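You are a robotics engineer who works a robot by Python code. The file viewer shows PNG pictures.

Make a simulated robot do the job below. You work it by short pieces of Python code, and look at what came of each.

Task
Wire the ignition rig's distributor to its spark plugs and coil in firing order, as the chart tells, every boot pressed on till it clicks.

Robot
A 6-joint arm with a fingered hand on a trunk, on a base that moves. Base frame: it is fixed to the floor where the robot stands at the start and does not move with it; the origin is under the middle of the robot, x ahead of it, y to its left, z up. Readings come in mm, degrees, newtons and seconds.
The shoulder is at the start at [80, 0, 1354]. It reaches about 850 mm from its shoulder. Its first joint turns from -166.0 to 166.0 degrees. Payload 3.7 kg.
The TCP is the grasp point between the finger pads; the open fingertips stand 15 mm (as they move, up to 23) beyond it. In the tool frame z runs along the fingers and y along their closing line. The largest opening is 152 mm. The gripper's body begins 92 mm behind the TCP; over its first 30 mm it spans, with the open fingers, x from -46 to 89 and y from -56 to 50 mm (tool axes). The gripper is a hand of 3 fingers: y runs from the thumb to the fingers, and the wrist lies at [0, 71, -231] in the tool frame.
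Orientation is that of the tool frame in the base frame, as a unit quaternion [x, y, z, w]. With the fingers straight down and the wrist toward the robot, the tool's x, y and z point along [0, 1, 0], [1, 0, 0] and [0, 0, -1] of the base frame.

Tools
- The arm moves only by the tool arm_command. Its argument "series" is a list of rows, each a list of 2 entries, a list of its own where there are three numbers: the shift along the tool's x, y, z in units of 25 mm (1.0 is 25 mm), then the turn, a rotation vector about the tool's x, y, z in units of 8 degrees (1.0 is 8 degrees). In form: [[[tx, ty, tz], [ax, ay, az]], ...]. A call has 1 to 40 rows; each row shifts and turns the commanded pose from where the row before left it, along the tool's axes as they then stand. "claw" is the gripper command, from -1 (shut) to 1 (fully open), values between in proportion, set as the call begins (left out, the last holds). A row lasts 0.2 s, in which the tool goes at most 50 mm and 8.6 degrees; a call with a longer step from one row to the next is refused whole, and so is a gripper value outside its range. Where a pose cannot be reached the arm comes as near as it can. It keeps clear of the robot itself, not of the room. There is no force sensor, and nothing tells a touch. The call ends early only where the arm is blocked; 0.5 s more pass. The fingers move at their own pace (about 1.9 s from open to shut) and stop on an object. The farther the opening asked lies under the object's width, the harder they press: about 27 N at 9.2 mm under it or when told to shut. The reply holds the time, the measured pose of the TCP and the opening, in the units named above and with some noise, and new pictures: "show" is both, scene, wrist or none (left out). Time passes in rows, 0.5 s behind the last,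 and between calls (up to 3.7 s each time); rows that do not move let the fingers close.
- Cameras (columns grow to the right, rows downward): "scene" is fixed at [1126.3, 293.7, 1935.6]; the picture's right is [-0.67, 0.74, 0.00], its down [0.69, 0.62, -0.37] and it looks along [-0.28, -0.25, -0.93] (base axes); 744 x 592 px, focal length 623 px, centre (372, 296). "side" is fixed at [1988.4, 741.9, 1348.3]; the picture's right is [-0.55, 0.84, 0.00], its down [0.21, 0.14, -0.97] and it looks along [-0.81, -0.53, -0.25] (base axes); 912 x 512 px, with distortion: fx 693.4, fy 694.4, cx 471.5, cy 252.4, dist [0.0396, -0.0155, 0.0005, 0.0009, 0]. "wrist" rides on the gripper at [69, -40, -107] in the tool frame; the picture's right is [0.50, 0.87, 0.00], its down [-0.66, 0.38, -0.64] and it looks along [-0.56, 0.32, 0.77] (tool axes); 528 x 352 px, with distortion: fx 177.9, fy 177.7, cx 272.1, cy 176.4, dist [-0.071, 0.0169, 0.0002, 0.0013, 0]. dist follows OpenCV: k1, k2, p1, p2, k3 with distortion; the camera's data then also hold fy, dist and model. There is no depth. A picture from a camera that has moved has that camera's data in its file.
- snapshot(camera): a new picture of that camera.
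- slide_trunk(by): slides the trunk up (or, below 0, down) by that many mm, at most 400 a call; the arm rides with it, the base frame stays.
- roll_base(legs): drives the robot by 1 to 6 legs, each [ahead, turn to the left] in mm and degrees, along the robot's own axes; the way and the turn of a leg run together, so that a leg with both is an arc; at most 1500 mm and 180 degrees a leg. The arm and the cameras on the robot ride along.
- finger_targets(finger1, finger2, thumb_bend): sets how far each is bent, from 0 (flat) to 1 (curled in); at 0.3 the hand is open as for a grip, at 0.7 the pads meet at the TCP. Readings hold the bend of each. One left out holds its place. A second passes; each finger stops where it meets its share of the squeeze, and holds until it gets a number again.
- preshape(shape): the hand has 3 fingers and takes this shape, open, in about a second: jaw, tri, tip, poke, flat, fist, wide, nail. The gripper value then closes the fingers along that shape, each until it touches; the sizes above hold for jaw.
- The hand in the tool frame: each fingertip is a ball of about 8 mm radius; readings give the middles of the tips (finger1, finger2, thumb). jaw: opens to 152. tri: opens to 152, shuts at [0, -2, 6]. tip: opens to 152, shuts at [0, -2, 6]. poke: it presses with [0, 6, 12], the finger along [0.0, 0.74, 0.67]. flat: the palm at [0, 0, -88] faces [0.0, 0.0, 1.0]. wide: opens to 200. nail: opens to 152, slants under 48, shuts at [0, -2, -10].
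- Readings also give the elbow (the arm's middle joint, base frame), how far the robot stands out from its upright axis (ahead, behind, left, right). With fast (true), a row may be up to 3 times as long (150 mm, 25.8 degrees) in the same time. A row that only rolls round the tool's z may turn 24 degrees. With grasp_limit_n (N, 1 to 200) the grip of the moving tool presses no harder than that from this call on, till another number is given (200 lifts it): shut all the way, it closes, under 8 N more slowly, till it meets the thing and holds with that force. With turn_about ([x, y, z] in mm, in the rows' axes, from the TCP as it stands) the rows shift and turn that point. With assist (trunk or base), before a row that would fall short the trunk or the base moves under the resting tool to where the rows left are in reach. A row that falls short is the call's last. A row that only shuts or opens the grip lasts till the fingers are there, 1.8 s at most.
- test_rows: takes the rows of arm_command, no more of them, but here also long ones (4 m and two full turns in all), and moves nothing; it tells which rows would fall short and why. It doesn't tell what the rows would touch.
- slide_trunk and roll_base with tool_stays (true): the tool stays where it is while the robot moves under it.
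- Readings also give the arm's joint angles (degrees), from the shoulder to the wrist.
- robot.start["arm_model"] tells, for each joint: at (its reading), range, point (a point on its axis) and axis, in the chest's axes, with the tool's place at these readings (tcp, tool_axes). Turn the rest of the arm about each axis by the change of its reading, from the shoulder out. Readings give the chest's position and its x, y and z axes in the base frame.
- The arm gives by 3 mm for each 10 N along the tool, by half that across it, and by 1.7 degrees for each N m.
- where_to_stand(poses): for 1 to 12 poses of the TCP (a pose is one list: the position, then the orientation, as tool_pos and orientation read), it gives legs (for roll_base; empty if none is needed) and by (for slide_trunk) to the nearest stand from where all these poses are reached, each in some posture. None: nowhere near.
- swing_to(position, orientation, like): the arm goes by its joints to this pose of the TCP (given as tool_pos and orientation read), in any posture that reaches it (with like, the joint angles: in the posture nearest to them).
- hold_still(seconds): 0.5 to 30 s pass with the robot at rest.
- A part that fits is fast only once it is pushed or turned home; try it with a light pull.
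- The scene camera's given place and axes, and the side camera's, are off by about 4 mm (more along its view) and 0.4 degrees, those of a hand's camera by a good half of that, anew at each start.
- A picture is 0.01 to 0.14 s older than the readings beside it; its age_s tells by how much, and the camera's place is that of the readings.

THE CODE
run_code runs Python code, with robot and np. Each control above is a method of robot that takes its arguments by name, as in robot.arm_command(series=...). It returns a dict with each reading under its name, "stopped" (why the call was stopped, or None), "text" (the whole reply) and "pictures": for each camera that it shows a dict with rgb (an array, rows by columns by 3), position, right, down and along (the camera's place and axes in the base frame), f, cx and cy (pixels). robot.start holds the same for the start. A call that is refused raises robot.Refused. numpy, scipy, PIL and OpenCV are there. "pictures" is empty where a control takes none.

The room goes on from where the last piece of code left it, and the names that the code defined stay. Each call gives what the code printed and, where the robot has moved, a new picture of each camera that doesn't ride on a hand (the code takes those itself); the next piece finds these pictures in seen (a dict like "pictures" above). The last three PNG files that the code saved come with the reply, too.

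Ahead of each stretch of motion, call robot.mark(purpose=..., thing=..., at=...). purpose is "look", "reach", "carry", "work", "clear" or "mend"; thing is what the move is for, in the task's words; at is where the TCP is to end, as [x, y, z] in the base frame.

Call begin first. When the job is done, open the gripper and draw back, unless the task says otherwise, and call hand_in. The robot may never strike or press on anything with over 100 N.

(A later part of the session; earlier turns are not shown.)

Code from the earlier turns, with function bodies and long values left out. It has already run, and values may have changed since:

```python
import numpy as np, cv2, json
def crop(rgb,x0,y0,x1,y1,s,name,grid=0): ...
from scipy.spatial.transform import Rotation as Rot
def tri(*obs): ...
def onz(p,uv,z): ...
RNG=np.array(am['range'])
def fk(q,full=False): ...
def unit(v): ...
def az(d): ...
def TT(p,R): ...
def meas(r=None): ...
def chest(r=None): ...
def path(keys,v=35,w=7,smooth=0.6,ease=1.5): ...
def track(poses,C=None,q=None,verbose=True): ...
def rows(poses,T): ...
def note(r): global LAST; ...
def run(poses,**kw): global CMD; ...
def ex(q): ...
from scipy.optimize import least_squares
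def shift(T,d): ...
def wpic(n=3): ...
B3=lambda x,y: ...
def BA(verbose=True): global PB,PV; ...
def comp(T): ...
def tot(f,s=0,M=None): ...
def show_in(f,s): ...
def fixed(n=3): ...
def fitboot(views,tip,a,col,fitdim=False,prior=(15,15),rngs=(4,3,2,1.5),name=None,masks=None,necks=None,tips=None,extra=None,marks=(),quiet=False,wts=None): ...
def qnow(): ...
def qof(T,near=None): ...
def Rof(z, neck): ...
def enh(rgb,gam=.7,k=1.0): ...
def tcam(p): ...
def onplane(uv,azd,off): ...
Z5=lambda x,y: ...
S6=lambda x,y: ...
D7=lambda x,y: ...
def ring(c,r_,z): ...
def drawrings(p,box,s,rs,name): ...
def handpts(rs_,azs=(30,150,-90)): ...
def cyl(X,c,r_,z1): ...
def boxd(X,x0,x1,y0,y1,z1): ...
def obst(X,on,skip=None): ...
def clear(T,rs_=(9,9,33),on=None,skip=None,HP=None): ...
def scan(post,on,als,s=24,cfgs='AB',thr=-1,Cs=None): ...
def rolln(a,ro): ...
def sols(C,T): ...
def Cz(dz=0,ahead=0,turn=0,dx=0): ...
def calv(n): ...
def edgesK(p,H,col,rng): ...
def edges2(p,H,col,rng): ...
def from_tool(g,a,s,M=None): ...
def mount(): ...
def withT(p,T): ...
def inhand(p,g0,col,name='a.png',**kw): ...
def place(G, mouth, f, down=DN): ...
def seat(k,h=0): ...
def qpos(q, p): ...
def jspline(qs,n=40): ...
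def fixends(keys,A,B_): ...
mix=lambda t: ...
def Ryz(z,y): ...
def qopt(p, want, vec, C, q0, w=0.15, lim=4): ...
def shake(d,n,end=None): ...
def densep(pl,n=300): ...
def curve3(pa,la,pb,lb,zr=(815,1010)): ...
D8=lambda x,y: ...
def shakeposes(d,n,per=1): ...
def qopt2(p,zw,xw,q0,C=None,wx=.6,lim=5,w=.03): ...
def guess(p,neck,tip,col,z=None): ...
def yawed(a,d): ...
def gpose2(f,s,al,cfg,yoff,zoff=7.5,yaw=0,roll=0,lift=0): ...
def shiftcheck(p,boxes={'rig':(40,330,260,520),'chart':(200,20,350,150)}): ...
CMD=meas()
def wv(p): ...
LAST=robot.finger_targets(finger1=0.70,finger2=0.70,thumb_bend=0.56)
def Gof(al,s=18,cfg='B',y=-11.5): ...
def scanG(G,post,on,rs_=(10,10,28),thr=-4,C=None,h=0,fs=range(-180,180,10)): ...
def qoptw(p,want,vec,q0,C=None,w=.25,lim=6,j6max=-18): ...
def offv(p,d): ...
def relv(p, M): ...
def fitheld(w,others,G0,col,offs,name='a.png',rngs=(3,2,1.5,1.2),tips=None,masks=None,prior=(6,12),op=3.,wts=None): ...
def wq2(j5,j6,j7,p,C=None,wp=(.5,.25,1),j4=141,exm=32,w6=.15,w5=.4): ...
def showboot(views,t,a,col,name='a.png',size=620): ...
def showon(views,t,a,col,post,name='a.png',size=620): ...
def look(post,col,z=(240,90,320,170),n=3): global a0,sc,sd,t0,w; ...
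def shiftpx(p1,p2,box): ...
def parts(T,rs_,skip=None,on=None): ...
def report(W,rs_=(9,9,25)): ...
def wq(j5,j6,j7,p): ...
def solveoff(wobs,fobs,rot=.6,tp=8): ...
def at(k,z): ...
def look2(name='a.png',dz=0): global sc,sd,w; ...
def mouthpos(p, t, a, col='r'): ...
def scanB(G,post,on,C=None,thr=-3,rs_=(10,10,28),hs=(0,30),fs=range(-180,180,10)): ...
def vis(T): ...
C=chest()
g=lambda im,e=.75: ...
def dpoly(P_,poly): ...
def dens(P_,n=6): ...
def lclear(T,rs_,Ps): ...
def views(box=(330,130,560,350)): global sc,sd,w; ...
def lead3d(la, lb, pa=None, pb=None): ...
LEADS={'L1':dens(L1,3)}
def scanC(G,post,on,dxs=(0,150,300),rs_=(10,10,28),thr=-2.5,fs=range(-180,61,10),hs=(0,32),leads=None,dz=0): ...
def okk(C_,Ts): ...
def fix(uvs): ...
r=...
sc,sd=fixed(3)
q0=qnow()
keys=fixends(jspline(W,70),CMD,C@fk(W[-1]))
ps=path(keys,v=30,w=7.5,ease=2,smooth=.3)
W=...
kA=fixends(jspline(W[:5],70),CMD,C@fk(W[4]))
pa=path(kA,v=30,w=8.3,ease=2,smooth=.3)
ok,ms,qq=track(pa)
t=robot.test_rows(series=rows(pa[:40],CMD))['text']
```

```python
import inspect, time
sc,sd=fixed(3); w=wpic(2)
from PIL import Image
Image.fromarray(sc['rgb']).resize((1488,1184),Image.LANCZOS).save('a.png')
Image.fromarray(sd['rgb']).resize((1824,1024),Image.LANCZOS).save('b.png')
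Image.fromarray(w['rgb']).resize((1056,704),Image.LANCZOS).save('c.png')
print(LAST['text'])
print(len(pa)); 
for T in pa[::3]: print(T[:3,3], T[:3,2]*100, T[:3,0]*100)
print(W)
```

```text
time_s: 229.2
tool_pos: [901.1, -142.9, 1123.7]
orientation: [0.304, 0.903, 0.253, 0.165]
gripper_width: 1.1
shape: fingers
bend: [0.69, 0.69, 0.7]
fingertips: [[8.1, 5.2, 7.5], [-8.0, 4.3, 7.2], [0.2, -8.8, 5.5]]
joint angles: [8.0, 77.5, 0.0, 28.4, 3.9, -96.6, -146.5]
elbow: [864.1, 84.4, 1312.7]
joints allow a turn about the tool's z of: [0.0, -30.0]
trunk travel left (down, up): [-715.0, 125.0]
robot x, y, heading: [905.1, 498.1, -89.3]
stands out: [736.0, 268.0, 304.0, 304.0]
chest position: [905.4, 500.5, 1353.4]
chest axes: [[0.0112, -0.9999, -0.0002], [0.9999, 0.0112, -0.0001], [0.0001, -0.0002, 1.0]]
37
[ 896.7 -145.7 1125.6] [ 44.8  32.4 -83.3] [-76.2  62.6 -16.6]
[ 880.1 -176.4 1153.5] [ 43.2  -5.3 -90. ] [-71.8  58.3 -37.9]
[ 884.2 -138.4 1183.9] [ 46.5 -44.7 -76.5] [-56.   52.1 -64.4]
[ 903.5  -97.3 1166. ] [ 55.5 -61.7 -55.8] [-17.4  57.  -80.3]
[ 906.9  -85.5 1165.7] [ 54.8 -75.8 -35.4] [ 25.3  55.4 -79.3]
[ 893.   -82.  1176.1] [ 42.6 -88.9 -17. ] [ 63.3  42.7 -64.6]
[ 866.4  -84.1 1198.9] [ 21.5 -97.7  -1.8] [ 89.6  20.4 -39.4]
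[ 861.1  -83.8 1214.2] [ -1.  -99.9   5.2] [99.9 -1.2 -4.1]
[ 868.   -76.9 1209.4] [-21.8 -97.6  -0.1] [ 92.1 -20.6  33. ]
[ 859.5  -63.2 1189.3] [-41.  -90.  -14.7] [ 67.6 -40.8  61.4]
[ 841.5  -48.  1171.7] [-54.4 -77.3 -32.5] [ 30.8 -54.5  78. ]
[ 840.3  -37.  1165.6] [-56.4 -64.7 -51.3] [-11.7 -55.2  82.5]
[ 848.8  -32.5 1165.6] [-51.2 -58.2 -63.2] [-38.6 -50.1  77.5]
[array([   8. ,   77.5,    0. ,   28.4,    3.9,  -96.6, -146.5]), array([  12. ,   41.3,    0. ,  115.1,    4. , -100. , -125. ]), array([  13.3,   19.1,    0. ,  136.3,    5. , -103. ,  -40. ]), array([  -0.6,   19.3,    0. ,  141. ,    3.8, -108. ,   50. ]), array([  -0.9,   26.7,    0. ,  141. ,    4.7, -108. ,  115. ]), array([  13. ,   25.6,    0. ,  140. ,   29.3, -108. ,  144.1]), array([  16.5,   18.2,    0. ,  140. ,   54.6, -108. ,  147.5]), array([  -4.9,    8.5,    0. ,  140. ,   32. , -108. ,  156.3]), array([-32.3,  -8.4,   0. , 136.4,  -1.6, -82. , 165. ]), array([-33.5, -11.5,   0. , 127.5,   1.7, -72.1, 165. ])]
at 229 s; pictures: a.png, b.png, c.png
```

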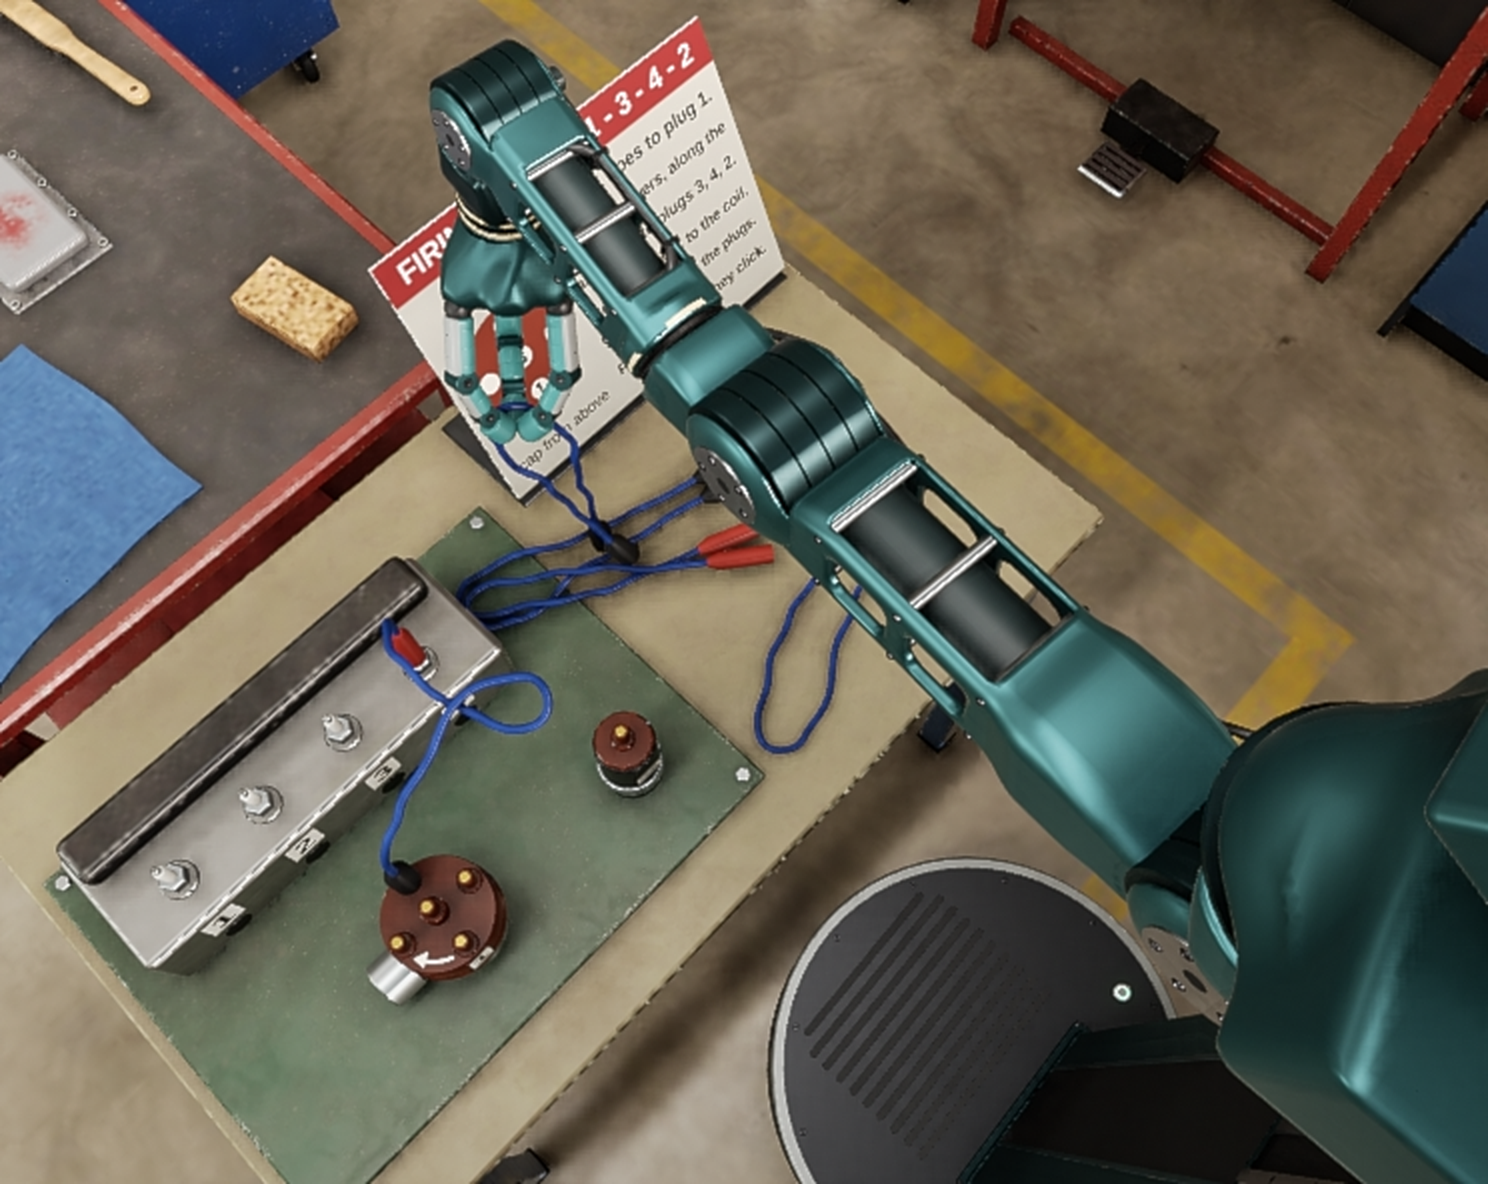

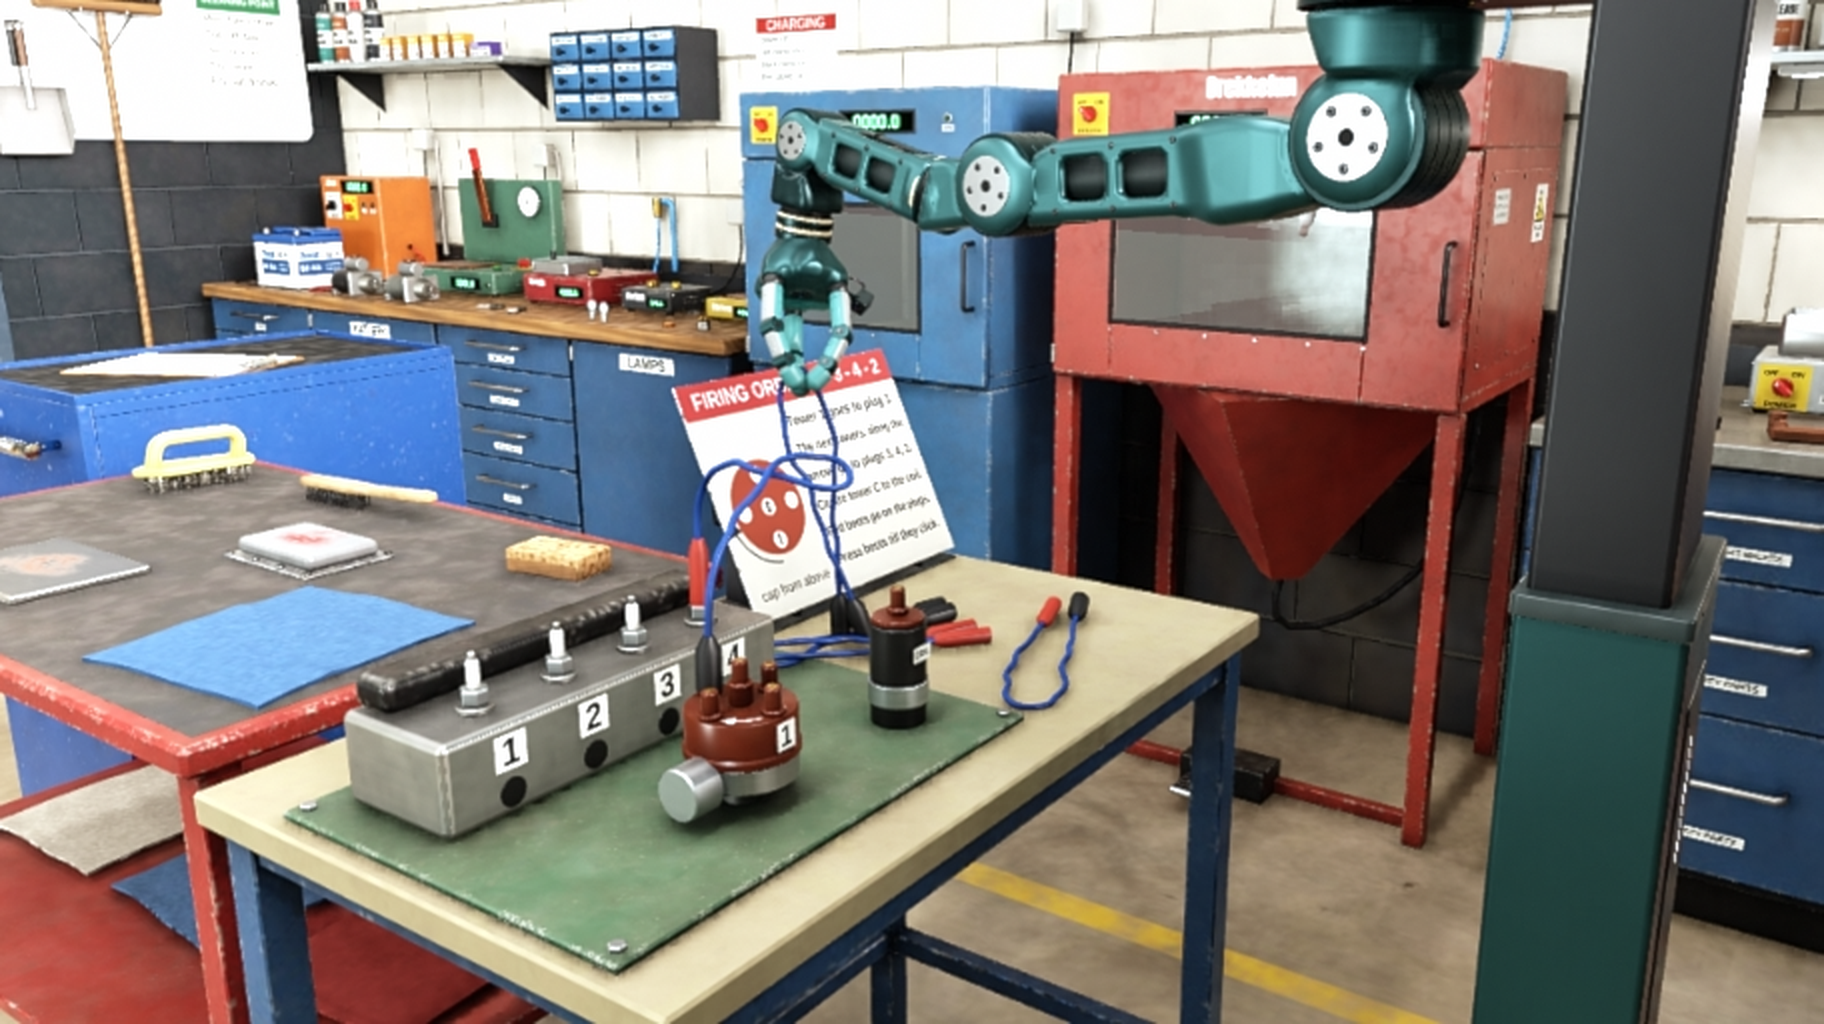

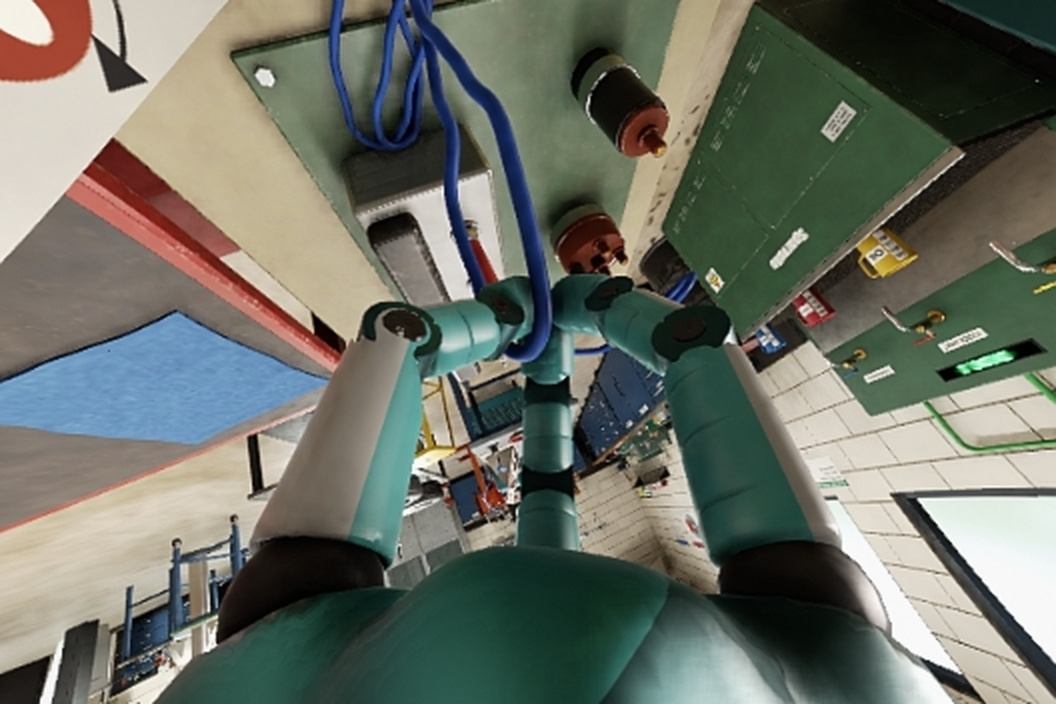

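```python
ok,ms,qs=track(pa)
for q in qs[::3]: print(q)
print(RNG)
T0=fk(np.array([0,0,0,90,0,0,0.])); T1=fk(np.array([0,0,0,90,0,0,10.])); d=np.linalg.inv(T0)@T1; print('J7 axis in tool',Rot.from_matrix(d[:3,:3]).as_rotvec()/np.radians(10), d[:3,3])
for j7 in (-120,-80,-40,0,40,80,115,140):
    for y in (-140,-80,-20):
        def f(x):
            q=np.array([x[0],x[1],0,x[2],x[4],x[3],j7]); T=chest()@fk(q); return np.r_[(T[:3,3]-[870,y,1165])*[.5,.5,1],np.degrees(np.arccos(-T[2,2]))*.3,x[4]*.1,max(0,32-ex(q))*2]
        s=least_squares(f,[8,60,60,-96,4],bounds=([-150,-60,22,-108,-160],[150,118,141,50,160])).x
        q=np.array([s[0],s[1],0,s[2],s[4],s[3],j7]); T=chest()@fk(q); print(j7,q,T[:3,3],'tilt',round(np.degrees(np.arccos(-T[2,2]))))
```

```text
rows 37 maxstep 13.1 minmarg 5.6 end [  -0.7   26.9    0.   141.3    4.9 -108.4  115.1]
[   8.3   74.7    0.    35.7    4.   -98.7 -146.6]
[  10.    62.1    0.    70.5    4.2  -98.6 -143.1]
[  11.9   45.4    0.   109.     4.3 -100.  -130. ]
[  12.9   32.     0.   125.     4.6 -101.2 -106. ]
[  13.3   24.8    0.   130.9    5.  -101.9  -81.7]
[  13.6   20.3    0.   134.8    5.3 -102.6  -57.3]
[  13.3   19.     0.   137.3    5.3 -103.7  -32.3]
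[   9.    19.1    0.   139.4    4.9 -105.6   -5.2]
[   2.9   19.2    0.   140.8    4.3 -107.5   22.7]
[  -0.4   19.3    0.   141.4    3.9 -108.4   49.2]
[  -0.6   20.7    0.   141.4    4.1 -108.4   74.1]
[  -0.7   24.1    0.   141.3    4.5 -108.4   98.9]
[  -0.7   26.9    0.   141.3    4.9 -108.4  115.1]
[[-164.  164.]
 [ -66.  124.]
 [   0.    0.]
 [   2.  147.]
 [-164.  164.]
 [-115.   55.]
 [-172.  172.]]
J7 axis in tool [-13.   -1.2  -0.3] [-381.3   70.9 -109.8]
-120 [ -20.8   -3.9    0.    88.7  160.  -101.5 -120. ] [ 870. -140. 1165.] tilt 29
-120 [ -23.2  -14.6    0.    97.7  160.  -104.1 -120. ] [ 870.   -80.1 1165. ] tilt 29
-120 [ -11.9  -14.5    0.    90.   142.7 -108.  -120. ] [ 867.3  -66.2 1168.3] tilt 45
-80 [   3.4  -13.9    0.   102.5  160.  -104.7  -80. ] [ 869.9 -141.3 1164.9] tilt 33
-80 [   4.5  -14.4    0.   101.5  160.  -108.   -80. ] [ 865.9 -131.3 1168.1] tilt 34
-80 [   5.2  -15.     0.   102.4  160.  -108.   -80. ] [ 860.1 -126.6 1171.8] tilt 34
-40 [  17.4  -14.3    0.   106.6 -153.9  -89.5  -40. ] [ 869.9 -141.5 1165. ] tilt 22
-40 [  11.5  -14.4    0.    97.1 -149.7 -108.   -40. ] [ 866.9 -113.3 1167. ] tilt 29
-40 [  11.9  -15.     0.    97.9 -148.9 -108.   -40. ] [ 860.5 -108.3 1170.8] tilt 29
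0 [  38.8    1.7    0.    88.5 -160.   -79.9    0. ] [ 870. -140. 1165.] tilt 20
0 [  44.1  -10.8    0.   101.3 -160.   -79.4    0. ] [ 870.  -80. 1165.] tilt 20
0 [  40.7  -16.5    0.    92.  -151.4 -105.7    0. ] [ 869.8  -21.3 1164.9] tilt 29
40 [-34.6  -1.7   0.  131.3  16.   50.   40. ] [ 870.  -140.  1165.1] tilt 9
40 [-41.  -14.9   0.  141.   11.5  50.   40. ] [ 869.9  -80.7 1165.1] tilt 11
40 [-51.5 -19.1   0.  141.  -15.2   3.6  40. ] [ 870.3  -41.8 1166.8] tilt 64
80 [-14.3 -14.2   0.  141.    7.1  44.6  80. ] [ 869.8 -144.7 1165.2] tilt 11
80 [-43.3  22.    0.  141.  -43.4 -32.4  80. ] [ 869.9  -81.6 1165.6] tilt 51
80 [-49.8  30.6   0.  141.  -55.8 -44.6  80. ] [ 869.9  -20.9 1165.8] tilt 54
115 [ 41.5   9.    0.  141.   55.5  -7.2 115. ] [ 869.9 -141.4 1165.2] tilt 25
115 [ 54.6  14.5   0.  141.   72.6 -21.4 115. ] [ 869.9  -81.  1165.2] tilt 28
115 [ 66.   15.5   0.  141.   86.9 -28.6 115. ] [ 869.9  -20.8 1165.2] tilt 28
140 [ 25.6 -14.8   0.  139.8   5.7  42.  140. ] [ 869.9 -140.6 1165.1] tilt 5
140 [ 54.9  12.1   0.  141.   48.3 -21.6 140. ] [ 869.9  -81.5 1165.4] tilt 34
140 [ 64.7  19.7   0.  141.   61.1 -35.1 140. ] [ 869.9  -21.  1165.5] tilt 38
at 229 s; pictures: none, as the robot has not moved
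```

```python
am=robot.start['arm_model']; u_,s_,vt_=np.linalg.svd(np.array(am['tool_axes']).T); T0=TT(am['tcp'],u_@vt_)
print(chest()@fk(np.array(LAST['joint angles'])), meas(), sep='\n')
import re
srcs={k:inspect.getsource(v) for k,v in list(globals().items()) if inspect.isfunction(v) and v.__globals__ is globals()}
print([k for k,s in srcs.items() if re.search(r'\bT1\b',s.replace("'T1'",""))])
prot=set()
for k,v in list(globals().items()):
    if inspect.isfunction(v) and v.__globals__ is globals():
        def names(c):
            o=set(c.co_names)
            for x in c.co_consts:
                if inspect.iscode(x): o|=names(x)
            return o
        prot|={n for n in names(v.__code__) if n in globals() and not callable(globals()[n]) and not inspect.ismodule(globals()[n])}
print(sorted(prot))
print(sorted(srcs))
```

```text
[[  -0.8    0.5    0.5  900.1]
 [   0.6    0.7    0.4 -142.8]
 [  -0.1    0.6   -0.8 1123.7]
 [   0.     0.     0.     1. ]]
[[  -0.8    0.5    0.5  901.1]
 [   0.6    0.7    0.4 -142.9]
 [  -0.1    0.6   -0.8 1123.7]
 [   0.     0.     0.     1. ]]
[]
['AX', 'B', 'BP', 'CAL', 'CMD', 'C_', 'DARK', 'DIM', 'DN', 'FP', 'FR', 'G', 'JI', 'LAST', 'LEADS', 'MT', 'OBS', 'ON', 'PB', 'PO', 'PT', 'PV', 'Q0', 'RNG', 'SC', 'SEAT', 'SH', 'T', 'T0', 'TH', 'Tz', 'V', 'WL', 'WP', 'WS', 'Wc', 'Wt', 'ZT', 'a0', 'a1', 'a2', 'best', 'hm', 'l1', 'l2', 'pm', 'q0', 'qa', 'qh', 'r_', 'robot', 'sc', 'sc2', 'sd', 't0', 'tc', 'ux', 'uy', 'w', 'x', 'zs']
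['A0', 'A2', 'B3', 'BA', 'Cz', 'D1', 'D7', 'D8', 'Gof', 'Kd', 'Rc', 'Rof', 'Ryz', 'S1', 'S2', 'S6', 'TT', 'Z5', 'adj', 'ang', 'at', 'avg', 'az', 'back', 'basis', 'boxd', 'bpts', 'c2', 'cal', 'calv', 'camT', 'chest', 'chestT', 'clear', 'comp', 'crop', 'curve3', 'cyl', 'dens', 'dense', 'densep', 'dpoly', 'draw_tips', 'drawrings', 'edges', 'edges2', 'edgesK', 'edgesR', 'elb', 'enh', 'ex', 'f', 'fitboot', 'fitheld', 'fix', 'fixed', 'fixends', 'fk', 'from_tool', 'g', 'gframe', 'gpose', 'gpose2', 'guess', 'handpts', 'hull', 'ik', 'inhand', 'isb', 'isocc', 'jkeys', 'jspline', 'kind', 'lclear', 'lead3d', 'look', 'look2', 'marg', 'meas', 'mix', 'montage', 'mount', 'mouthpos', 'note', 'obst', 'offv', 'okk', 'onplane', 'onz', 'overlay', 'parts', 'path', 'place', 'proj', 'qnow', 'qof', 'qopt', 'qopt2', 'qoptw', 'qpos', 'ray', 'relv', 'report', 'ring', 'rngs', 'rolln', 'rows', 'run', 'samples', 'scan', 'scanB', 'scanC', 'scanG', 'sdist', 'seat', 'shake', 'shakeposes', 'shift', 'shiftcheck', 'shiftpx', 'show_in', 'showboot', 'showon', 'sim', 'sols', 'solveoff', 'tcam', 'tot', 'track', 'tri', 'unit', 'views', 'vis', 'withT', 'wpic', 'wq', 'wq2', 'wv', 'yawed']
at 229 s; pictures: none, as the robot has not moved
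```

```python
for j7 in (-120,-80,-40,0,40,80,115,140):
    for y in (-200,-140,-60):
        def f_(x):
            q=np.array([x[0],x[1],0,x[2],x[4],x[3],j7]); T=chest()@fk(q); return np.r_[(T[:3,3]-[870,y,1165])*[.5,.5,1],np.degrees(np.arccos(-T[2,2]))*.3,x[4]*.3,max(0,32-ex(q))*2]
        s=least_squares(f_,[8,60,60,-96,4],bounds=([-150,-60,22,-108,-160],[150,118,141,50,160])).x
        q=np.array([s[0],s[1],0,s[2],s[4],s[3],j7]); T=chest()@fk(q); print(j7,q,T[:3,3],'tilt',round(np.degrees(np.arccos(-T[2,2]))))
for q in W: 
    T=chest()@fk(q); print(q,T[:3,3],T[:3,2]*100,T[:3,0]*100,T[:3,1]*100)
```

```text
-120 [   5.1   85.3    0.    22.   -17.2  -91.8 -120. ] [ 870.  -200.5 1165. ] tilt 18
-120 [   9.4   48.2    0.   102.8   -9.1 -108.  -120. ] [ 869.9 -142.1 1164.6] tilt 35
-120 [  13.    32.1    0.   132.7   -4.  -108.  -120. ] [ 869.9  -61.6 1164.5] tilt 46
-80 [   8.2   50.5    0.    91.5  -11.8 -108.   -80. ] [ 869.8 -203.6 1164.4] tilt 50
-80 [  10.    36.5    0.   116.2   -9.6 -108.   -80. ] [ 869.8 -142.4 1164.4] tilt 59
-80 [  12.7   22.7    0.   138.2   -7.1 -108.   -80. ] [ 869.9  -61.6 1164.3] tilt 67
-40 [   6.4   40.4    0.   103.2   -8.2 -108.   -40. ] [ 869.8 -203.3 1164.2] tilt 69
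-40 [   7.4   28.9    0.   121.6   -7.4 -108.   -40. ] [ 869.8 -142.4 1164.1] tilt 75
-40 [   8.9   15.8    0.   140.6   -6.6 -108.   -40. ] [ 869.9  -61.5 1164. ] tilt 81
0 [   4.    37.4    0.   105.7   -0.  -108.     0. ] [ 869.8 -203.3 1164.1] tilt 75
0 [   4.3   26.3    0.   122.8   -0.  -108.     0. ] [ 869.8 -142.4 1164.1] tilt 81
0 [   4.9   13.3    0.   140.9   -0.  -108.     0. ] [ 869.9  -61.5 1163.9] tilt 86
40 [   1.5   40.4    0.   103.2    8.2 -108.    40. ] [ 869.8 -203.3 1164.2] tilt 69
40 [   1.3   28.9    0.   121.6    7.4 -108.    40. ] [ 869.8 -142.4 1164.1] tilt 75
40 [   1.    15.8    0.   140.6    6.6 -108.    40. ] [ 869.9  -61.5 1164. ] tilt 81
80 [  -0.3   50.5    0.    91.5   11.8 -108.    80. ] [ 869.8 -203.7 1164.4] tilt 50
80 [  -1.3   36.6    0.   116.1    9.5 -108.    80. ] [ 869.8 -142.4 1164.4] tilt 59
80 [  -2.8   22.8    0.   138.2    7.1 -108.    80. ] [ 869.9  -61.6 1164.3] tilt 67
115 [  2.7  85.3   0.   22.   18.  -93.6 115. ] [ 870.  -200.4 1165. ] tilt 19
115 [  -1.    46.6    0.   105.     9.2 -108.   115. ] [ 869.9 -142.1 1164.6] tilt 39
115 [  -3.3   31.     0.   133.5    4.4 -108.   115. ] [ 869.9  -61.6 1164.5] tilt 49
140 [  2.7  71.8   0.   53.   12.  -95.1 140. ] [ 870.  -200.2 1165. ] tilt 15
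140 [   1.2   55.4    0.    91.     8.7 -108.   140. ] [ 869.9 -141.4 1164.8] tilt 20
140 [  -1.2   36.4    0.   129.5    2.6 -108.   140. ] [ 869.9  -61.5 1164.6] tilt 34
[   8.    77.5    0.    28.4    3.9  -96.6 -146.5] [ 900.1 -142.8 1123.7] [ 45.1  35.8 -81.8] [-76.2  63.2 -14.4] [46.5 68.8 55.7]
[  12.    41.3    0.   115.1    4.  -100.  -125. ] [ 890. -125. 1180.] [ 48.4 -50.3 -71.6] [-48.9  52.3 -69.8] [72.6 68.8  0.7]
[  13.3   19.1    0.   136.3    5.  -103.   -40. ] [ 875.  -85. 1190.] [ 28.4 -95.7  -6.1] [ 83.1  27.7 -48.2] [47.8  8.6 87.4]
[  -0.6   19.3    0.   141.     3.8 -108.    50. ] [ 859.5  -64.2 1187.6] [-41.6 -89.6 -15.2] [ 66.6 -41.5  62. ] [-61.9  15.7  77. ]
[  -0.9   26.7    0.   141.     4.7 -108.   115. ] [ 849.4  -33.5 1164.5] [-51.3 -58.2 -63.1] [-38.5 -50.1  77.5] [-76.7  64.    3.2]
[  13.    25.6    0.   140.    29.3 -108.   144.1] [ 857.7   -6.5 1121.3] [-15.1 -45.4 -87.8] [-74.8 -52.9  40.2] [-64.6  71.7 -26. ]
[  16.5   18.2    0.   140.    54.6 -108.   147.5] [ 927.6   45.8 1080.8] [ 17.  -34.3 -92.4] [-59.  -78.6  18.3] [-78.9  51.4 -33.6]
[  -4.9    8.5    0.   140.    32.  -108.   156.3] [1002.7  104.8 1005.2] [  7.9  -8.8 -99.3] [-64.1 -76.8   1.7] [-76.4  63.5 -11.8]
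[-32.3  -8.4   0.  136.4  -1.6 -82.  165. ] [1048.  145.  925.] [ -9.6 -20.1 -97.5] [-72.1 -66.1  20.7] [-68.6  72.3  -8.1]
[-33.5 -11.5   0.  127.5   1.7 -72.1 165. ] [1063.9  157.9  872. ] [ -6.6 -14.9 -98.7] [-68.9 -70.8  15.3] [-72.2  69.   -5.6]
at 229 s; pictures: none, as the robot has not moved
```

```python
robot.mark(purpose="carry",thing="coil lead (to a free spot, apart from the other leads)",at=[849,-33,1166])
r=run(pa)
views((330,130,560,350)); crop(sc['rgb'],200,150,470,420,5,'a.png',20)
```

```text
t 237.0 pos [849.1, -35.7, 1165.6] dev [ 0.3 -3.2 -0. ] ang [ 0.1 -0.1 -0.2] q [-0.9, 27.3, 0.0, 140.6, 4.6, -108.4, 115.3] stopped None
at 239 s; pictures: scene, side, c.png, b.png, a.png
```

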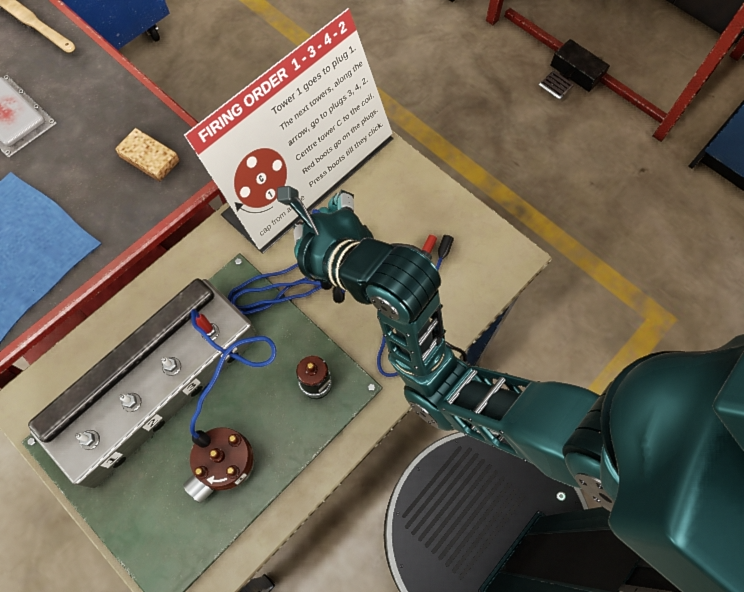

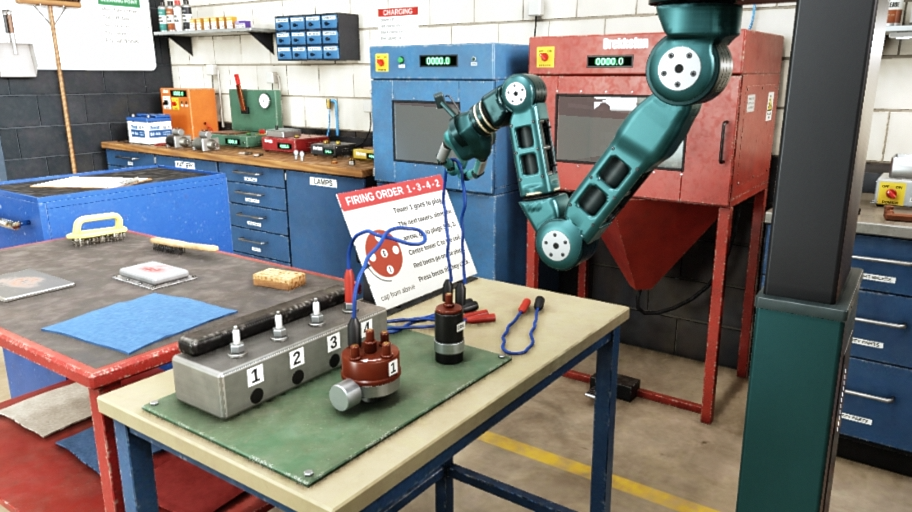

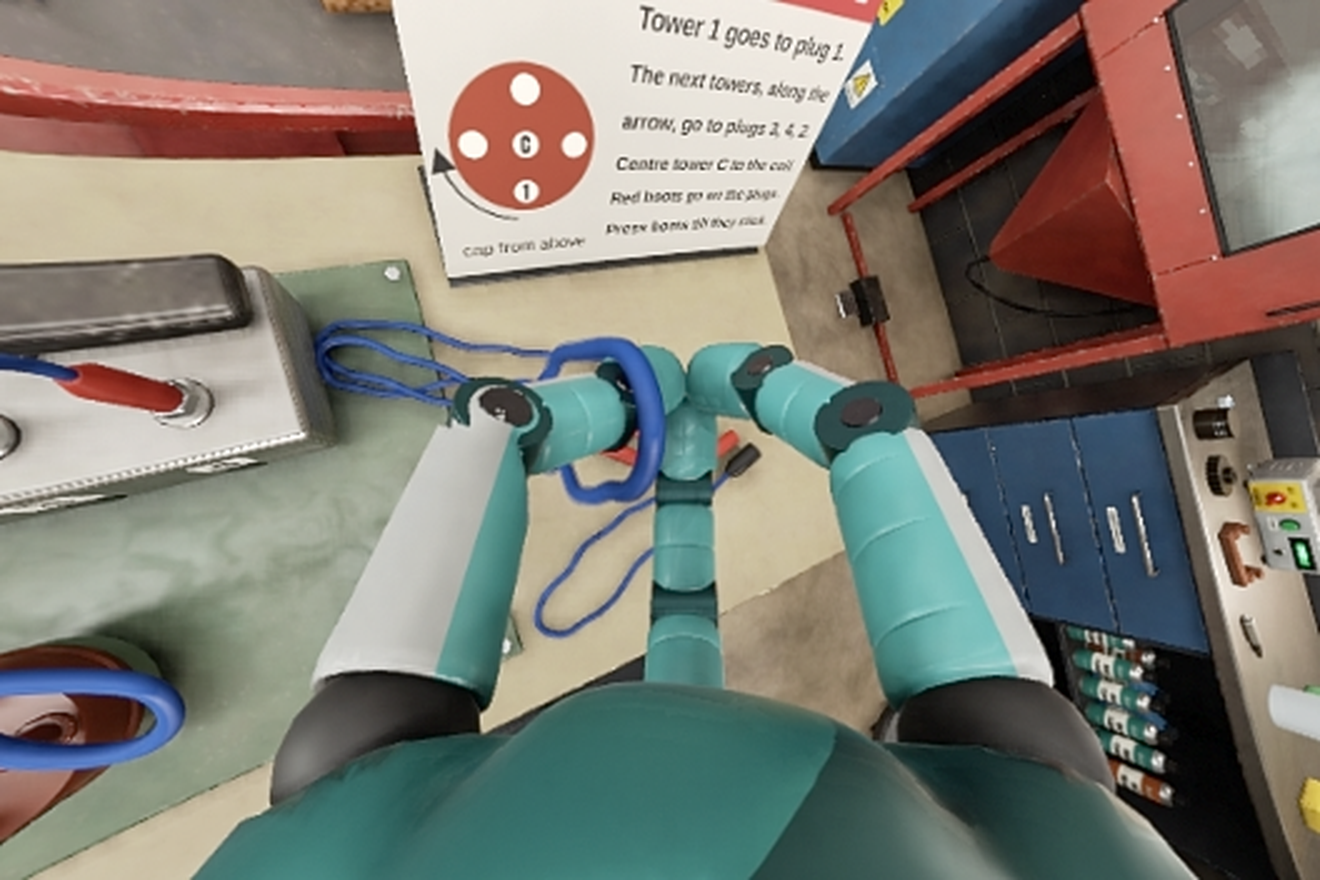

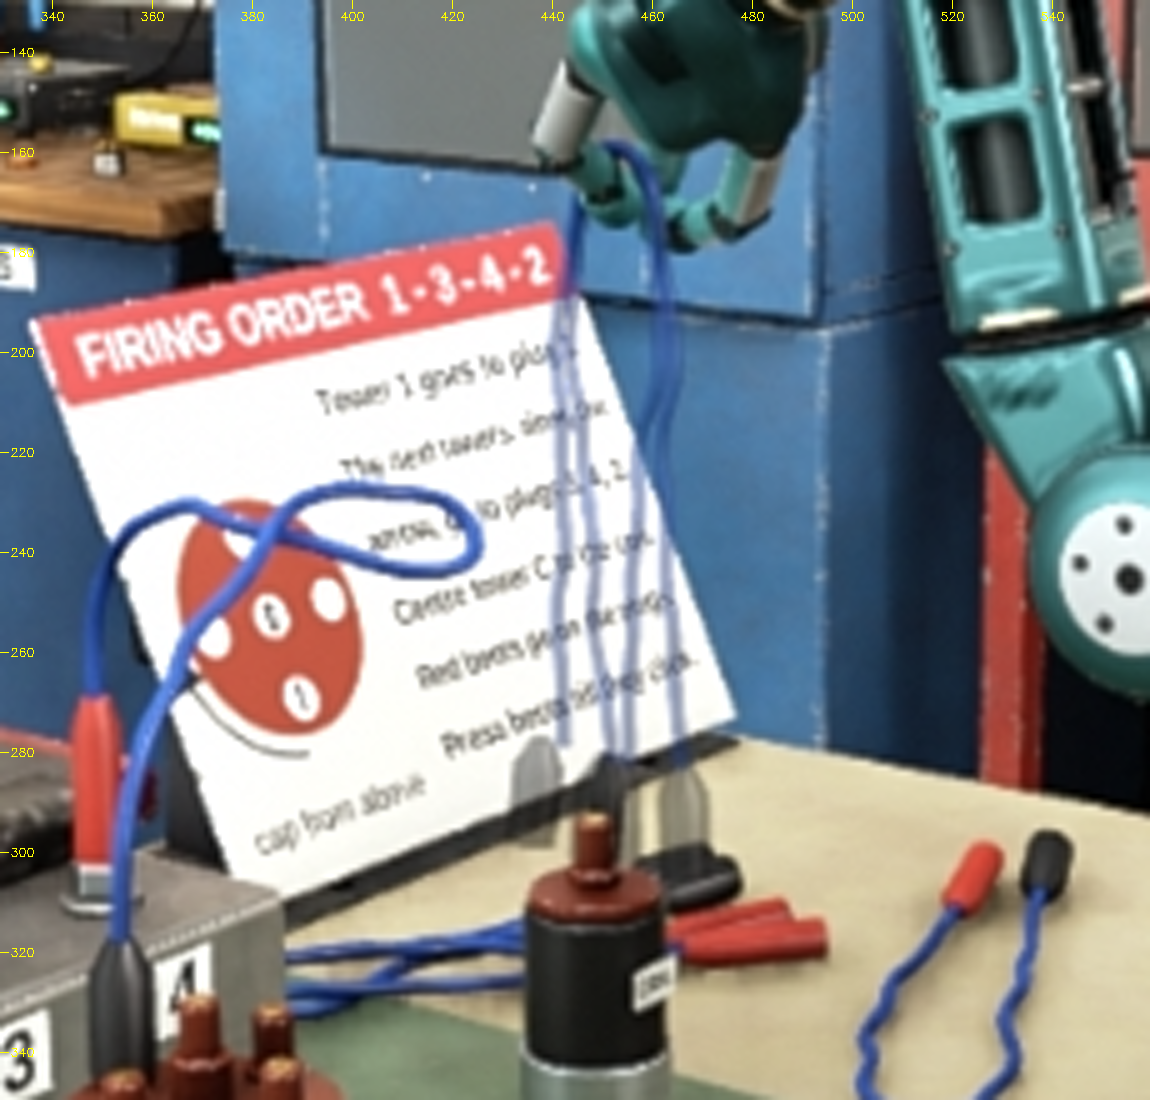

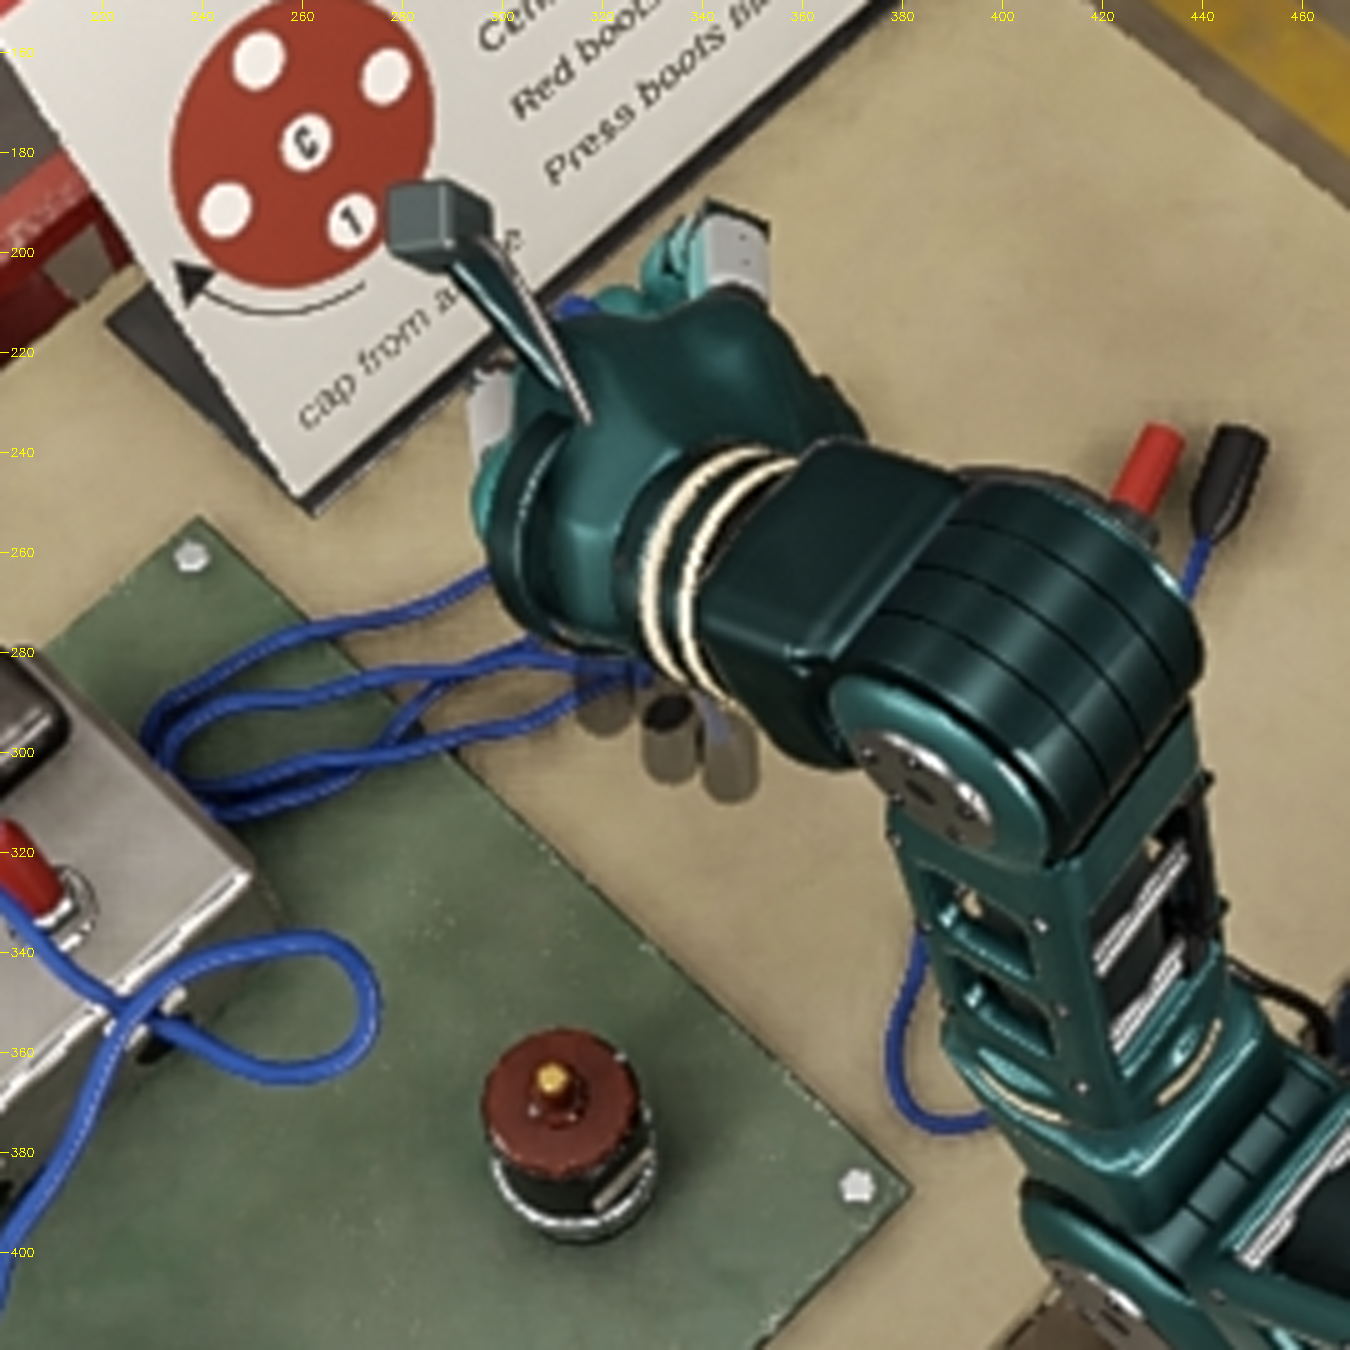

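```python
for i in range(2):
    sc,sd=fixed(1)
    crop(sd['rgb'],410,140,500,320,5,'ab'[i]+'.png',20)
crop(sc['rgb'],290,230,390,330,8,'c.png',20)
wp=[(857,-8,1122),(925,45,1083),(1000,106,1008),(1048,145,925),(1064,158,872)]
WW=[qnow()]+[wq2(j5,j6,j7,p) for (j5,j6,j7),p in zip([(12,-108,140),(20,-108,153),(14,-102,162),(2,-82,165),(2,-72,165)],wp)]
for q in WW:
    T=chest()@fk(q); print(q,T[:3,3],'z',T[:3,2]*100,'x',T[:3,0]*100,round(ex(q)),clear(T,(1,1,1)),lclear(T,(1,1,1),LEADS['L1']))
```

```text
[  -0.9   27.3    0.   140.6    4.6 -108.4  115.3] [ 849.3  -34.8 1166. ] z [-51.3 -57.8 -63.5] x [-39.  -50.2  77.2] 268 (230.6, 'coil', 'f2') 161.1
[   4.5   24.8    0.   141.    12.  -108.   140. ] [ 857.   -8. 1122.] z [-31.5 -43.6 -84.3] x [-74.  -44.4  50.6] 255 (192.7, 'coil', 'f2') 147.6
[   3.1   20.3    0.   141.    24.  -108.   153. ] [ 925.3   21.7 1082. ] z [ -5.6 -33.8 -94. ] x [-78.2 -57.   25.2] 231 (126.9, 'coil', 'f2') 76.9
[ -12.5    9.4    0.   141.    14.8 -108.   162. ] [1000.5   99.  1007.5] z [ -3.2 -10.3 -99.4] x [-77.2 -62.9   9. ] 168 (57.6, 'coil', 'th') 40.6
[-29.6  -8.4   0.  136.6   2.  -82.  165. ] [1048.  145.  925.] z [ -5.5 -17.8 -98.3] x [-73.4 -66.   16. ] 67 (66.6, 'coilbody', 'f1') 48.5
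[-33.4 -11.5   0.  127.6   2.  -72.  165. ] [1064.  158.  872.] z [ -6.2 -14.8 -98.7] x [-69.  -70.8  15. ] 52 (39.9, 'table', 'f2') 78.6
at 244 s; pictures: a.png, b.png, c.png
```

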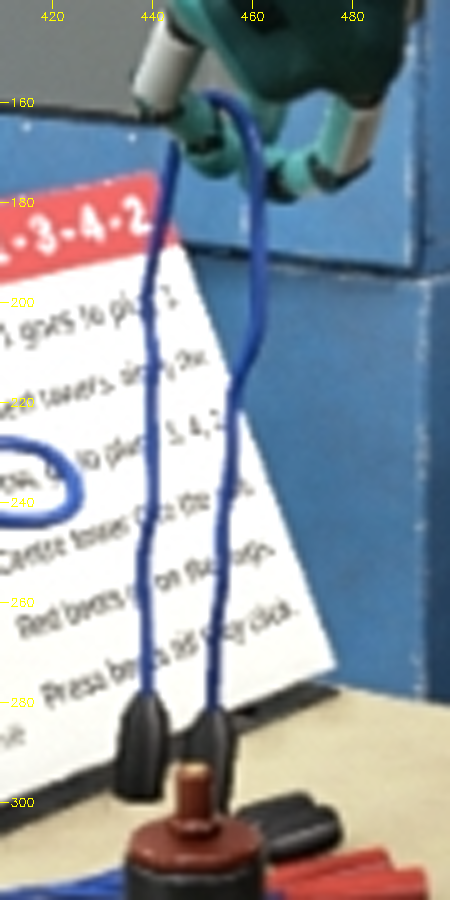

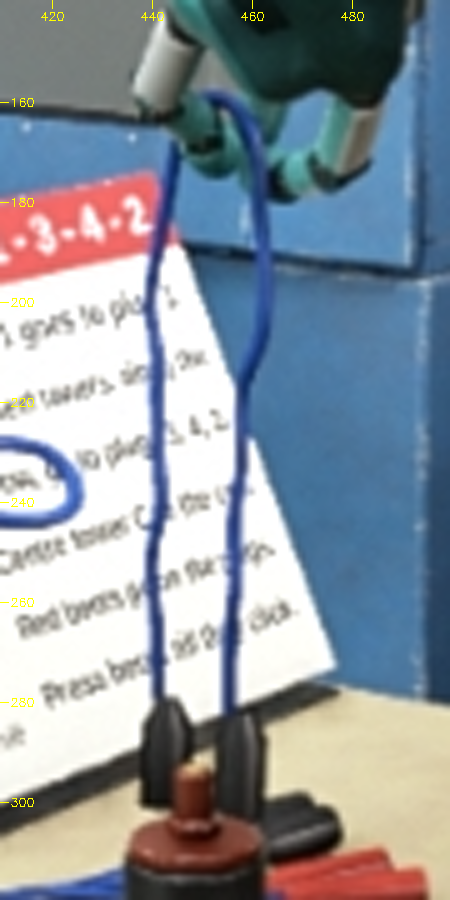

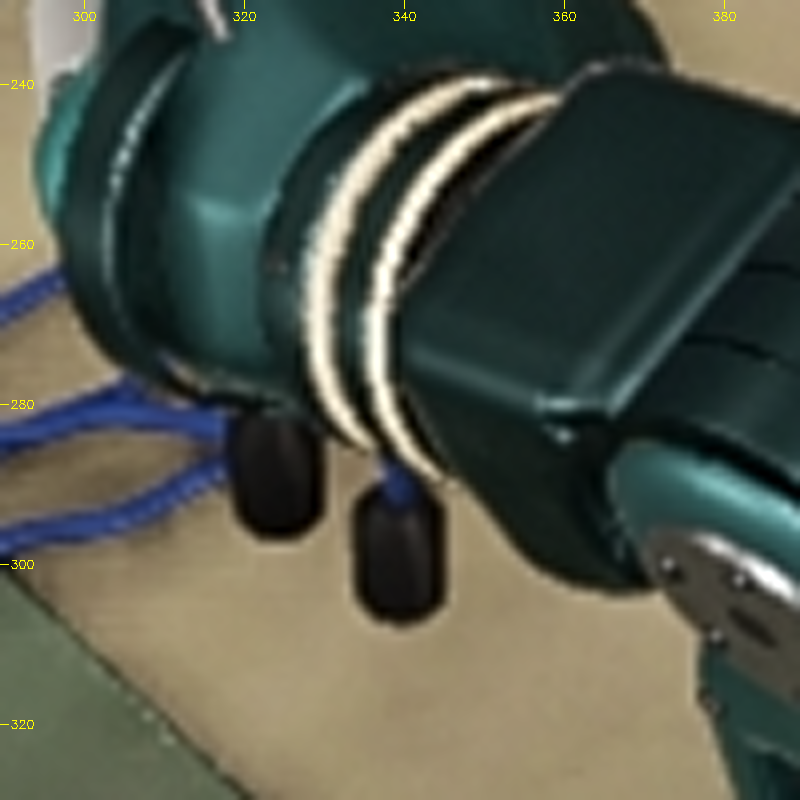

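```python
print(tri([(sc,(324,292.5)),(sd,(443,299))]) if False else '')
try:
    print(tri(sc,(324,292.5),sd,(443,299))); print(tri(sc,(339.3,303),sd,(457.5,304)))
except Exception as e: print(e)
for uv in [(353,280),(386,277),(379,262),(421,262),(433,237),(449,237)]: print(uv,onz(sc,uv,827))
```

```text
too many values to unpack (expected 2)
(353, 280) [804.2 -49.8 827. ]
(386, 277) [756.5  -6.9 827. ]
(379, 262) [741.9 -38.4 827. ]
(421, 262) [686.6  22.4 827. ]
(433, 237) [629.1   4.3 827. ]
(449, 237) [607.7  27.9 827. ]
at 244 s; pictures: none, as the robot has not moved
```

```python
print(tri((sc,(324,292.5)),(sd,(443,299)))); print(tri((sc,(339.3,303)),(sd,(457.5,304))))
def lay(wp,js):
    WW=[qnow()]+[wq2(*j,p) for j,p in zip(js,wp)]
    ks=jspline(WW,60); ks=fixends(ks,CMD,ks[-1]); return WW,path(ks,v=28,w=6,smooth=.4)
WW,pl=lay([(850,-16,1100),(925,45,1058),(1000,108,990),(1046,146,915),(1062,160,868)],[(10,-108,140),(22,-108,153),(14,-102,162),(2,-82,165),(2,-72,165)])
track(pl)
for T in pl: print(T[:3,3],round(np.linalg.norm(T[:3,3]-[850,-20,829])),clear(T,(1,1,1)),lclear(T,(1,1,1),LEADS['L1']))
```

```text
(array([878.8, -53.2, 895.3]), [np.float64(3.1979201696527126), np.float64(3.197920169652956)])
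(array([873.3, -20.8, 888.8]), [np.float64(3.154068248775749), np.float64(3.154068248775688)])
rows 20 maxstep 7.6 minmarg 5.7 end [-33.3 -11.7   0.  127.    2.  -72.  165. ]
[ 846.2  -31.9 1160.5] 332 (227.6, 'coil', 'f2') 160.7
[ 840.5  -29.8 1147. ] 318 (220.5, 'coil', 'f2') 161.0
[ 836.9  -26.6 1132.9] 304 (212.3, 'coil', 'f2') 160.7
[ 837.2  -22.5 1119.3] 291 (202.9, 'coil', 'f2') 158.5
[ 843.5  -17.4 1106.3] 277 (190.7, 'coil', 'f2') 152.0
[ 860.5   -9.2 1094.2] 266 (171.2, 'coil', 'f2') 135.5
[ 882.9    3.1 1084.7] 259 (149.6, 'coil', 'f2') 112.7
[ 903.6   18.1 1075.2] 255 (130.7, 'coil', 'f2') 91.2
[ 920.5   34.9 1062.2] 250 (113.0, 'coil', 'f2') 73.5
[ 934.5   51.2 1045.4] 243 (92.4, 'coil', 'f2') 59.1
[ 951.6   65.7 1029.9] 241 (72.4, 'coil', 'th') 46.2
[ 969.8   80.2 1015.6] 243 (57.6, 'coil', 'th') 39.7
[ 987.4   95.5 1001.6] 249 (50.6, 'coil', 'th') 43.9
[1002.6  112.   986.1] 256 (52.2, 'coil', 'th') 53.8
[1016.   126.2  967.1] 261 (54.0, 'coilbody', 'th') 43.2
[1028.6  136.2  945.1] 264 (56.5, 'coilbody', 'th') 40.3
[1041.3  143.8  922.2] 269 (63.9, 'coilbody', 'f1') 46.0
[1053.6  151.8  899.2] 275 (66.8, 'coil', 'cam') 59.0
[1060.3  158.2  876.3] 280 (44.2, 'table', 'f2') 75.7
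[1062.  160.  868.] 281 (35.9, 'table', 'f2') 82.2
at 244 s; pictures: none, as the robot has not moved
```

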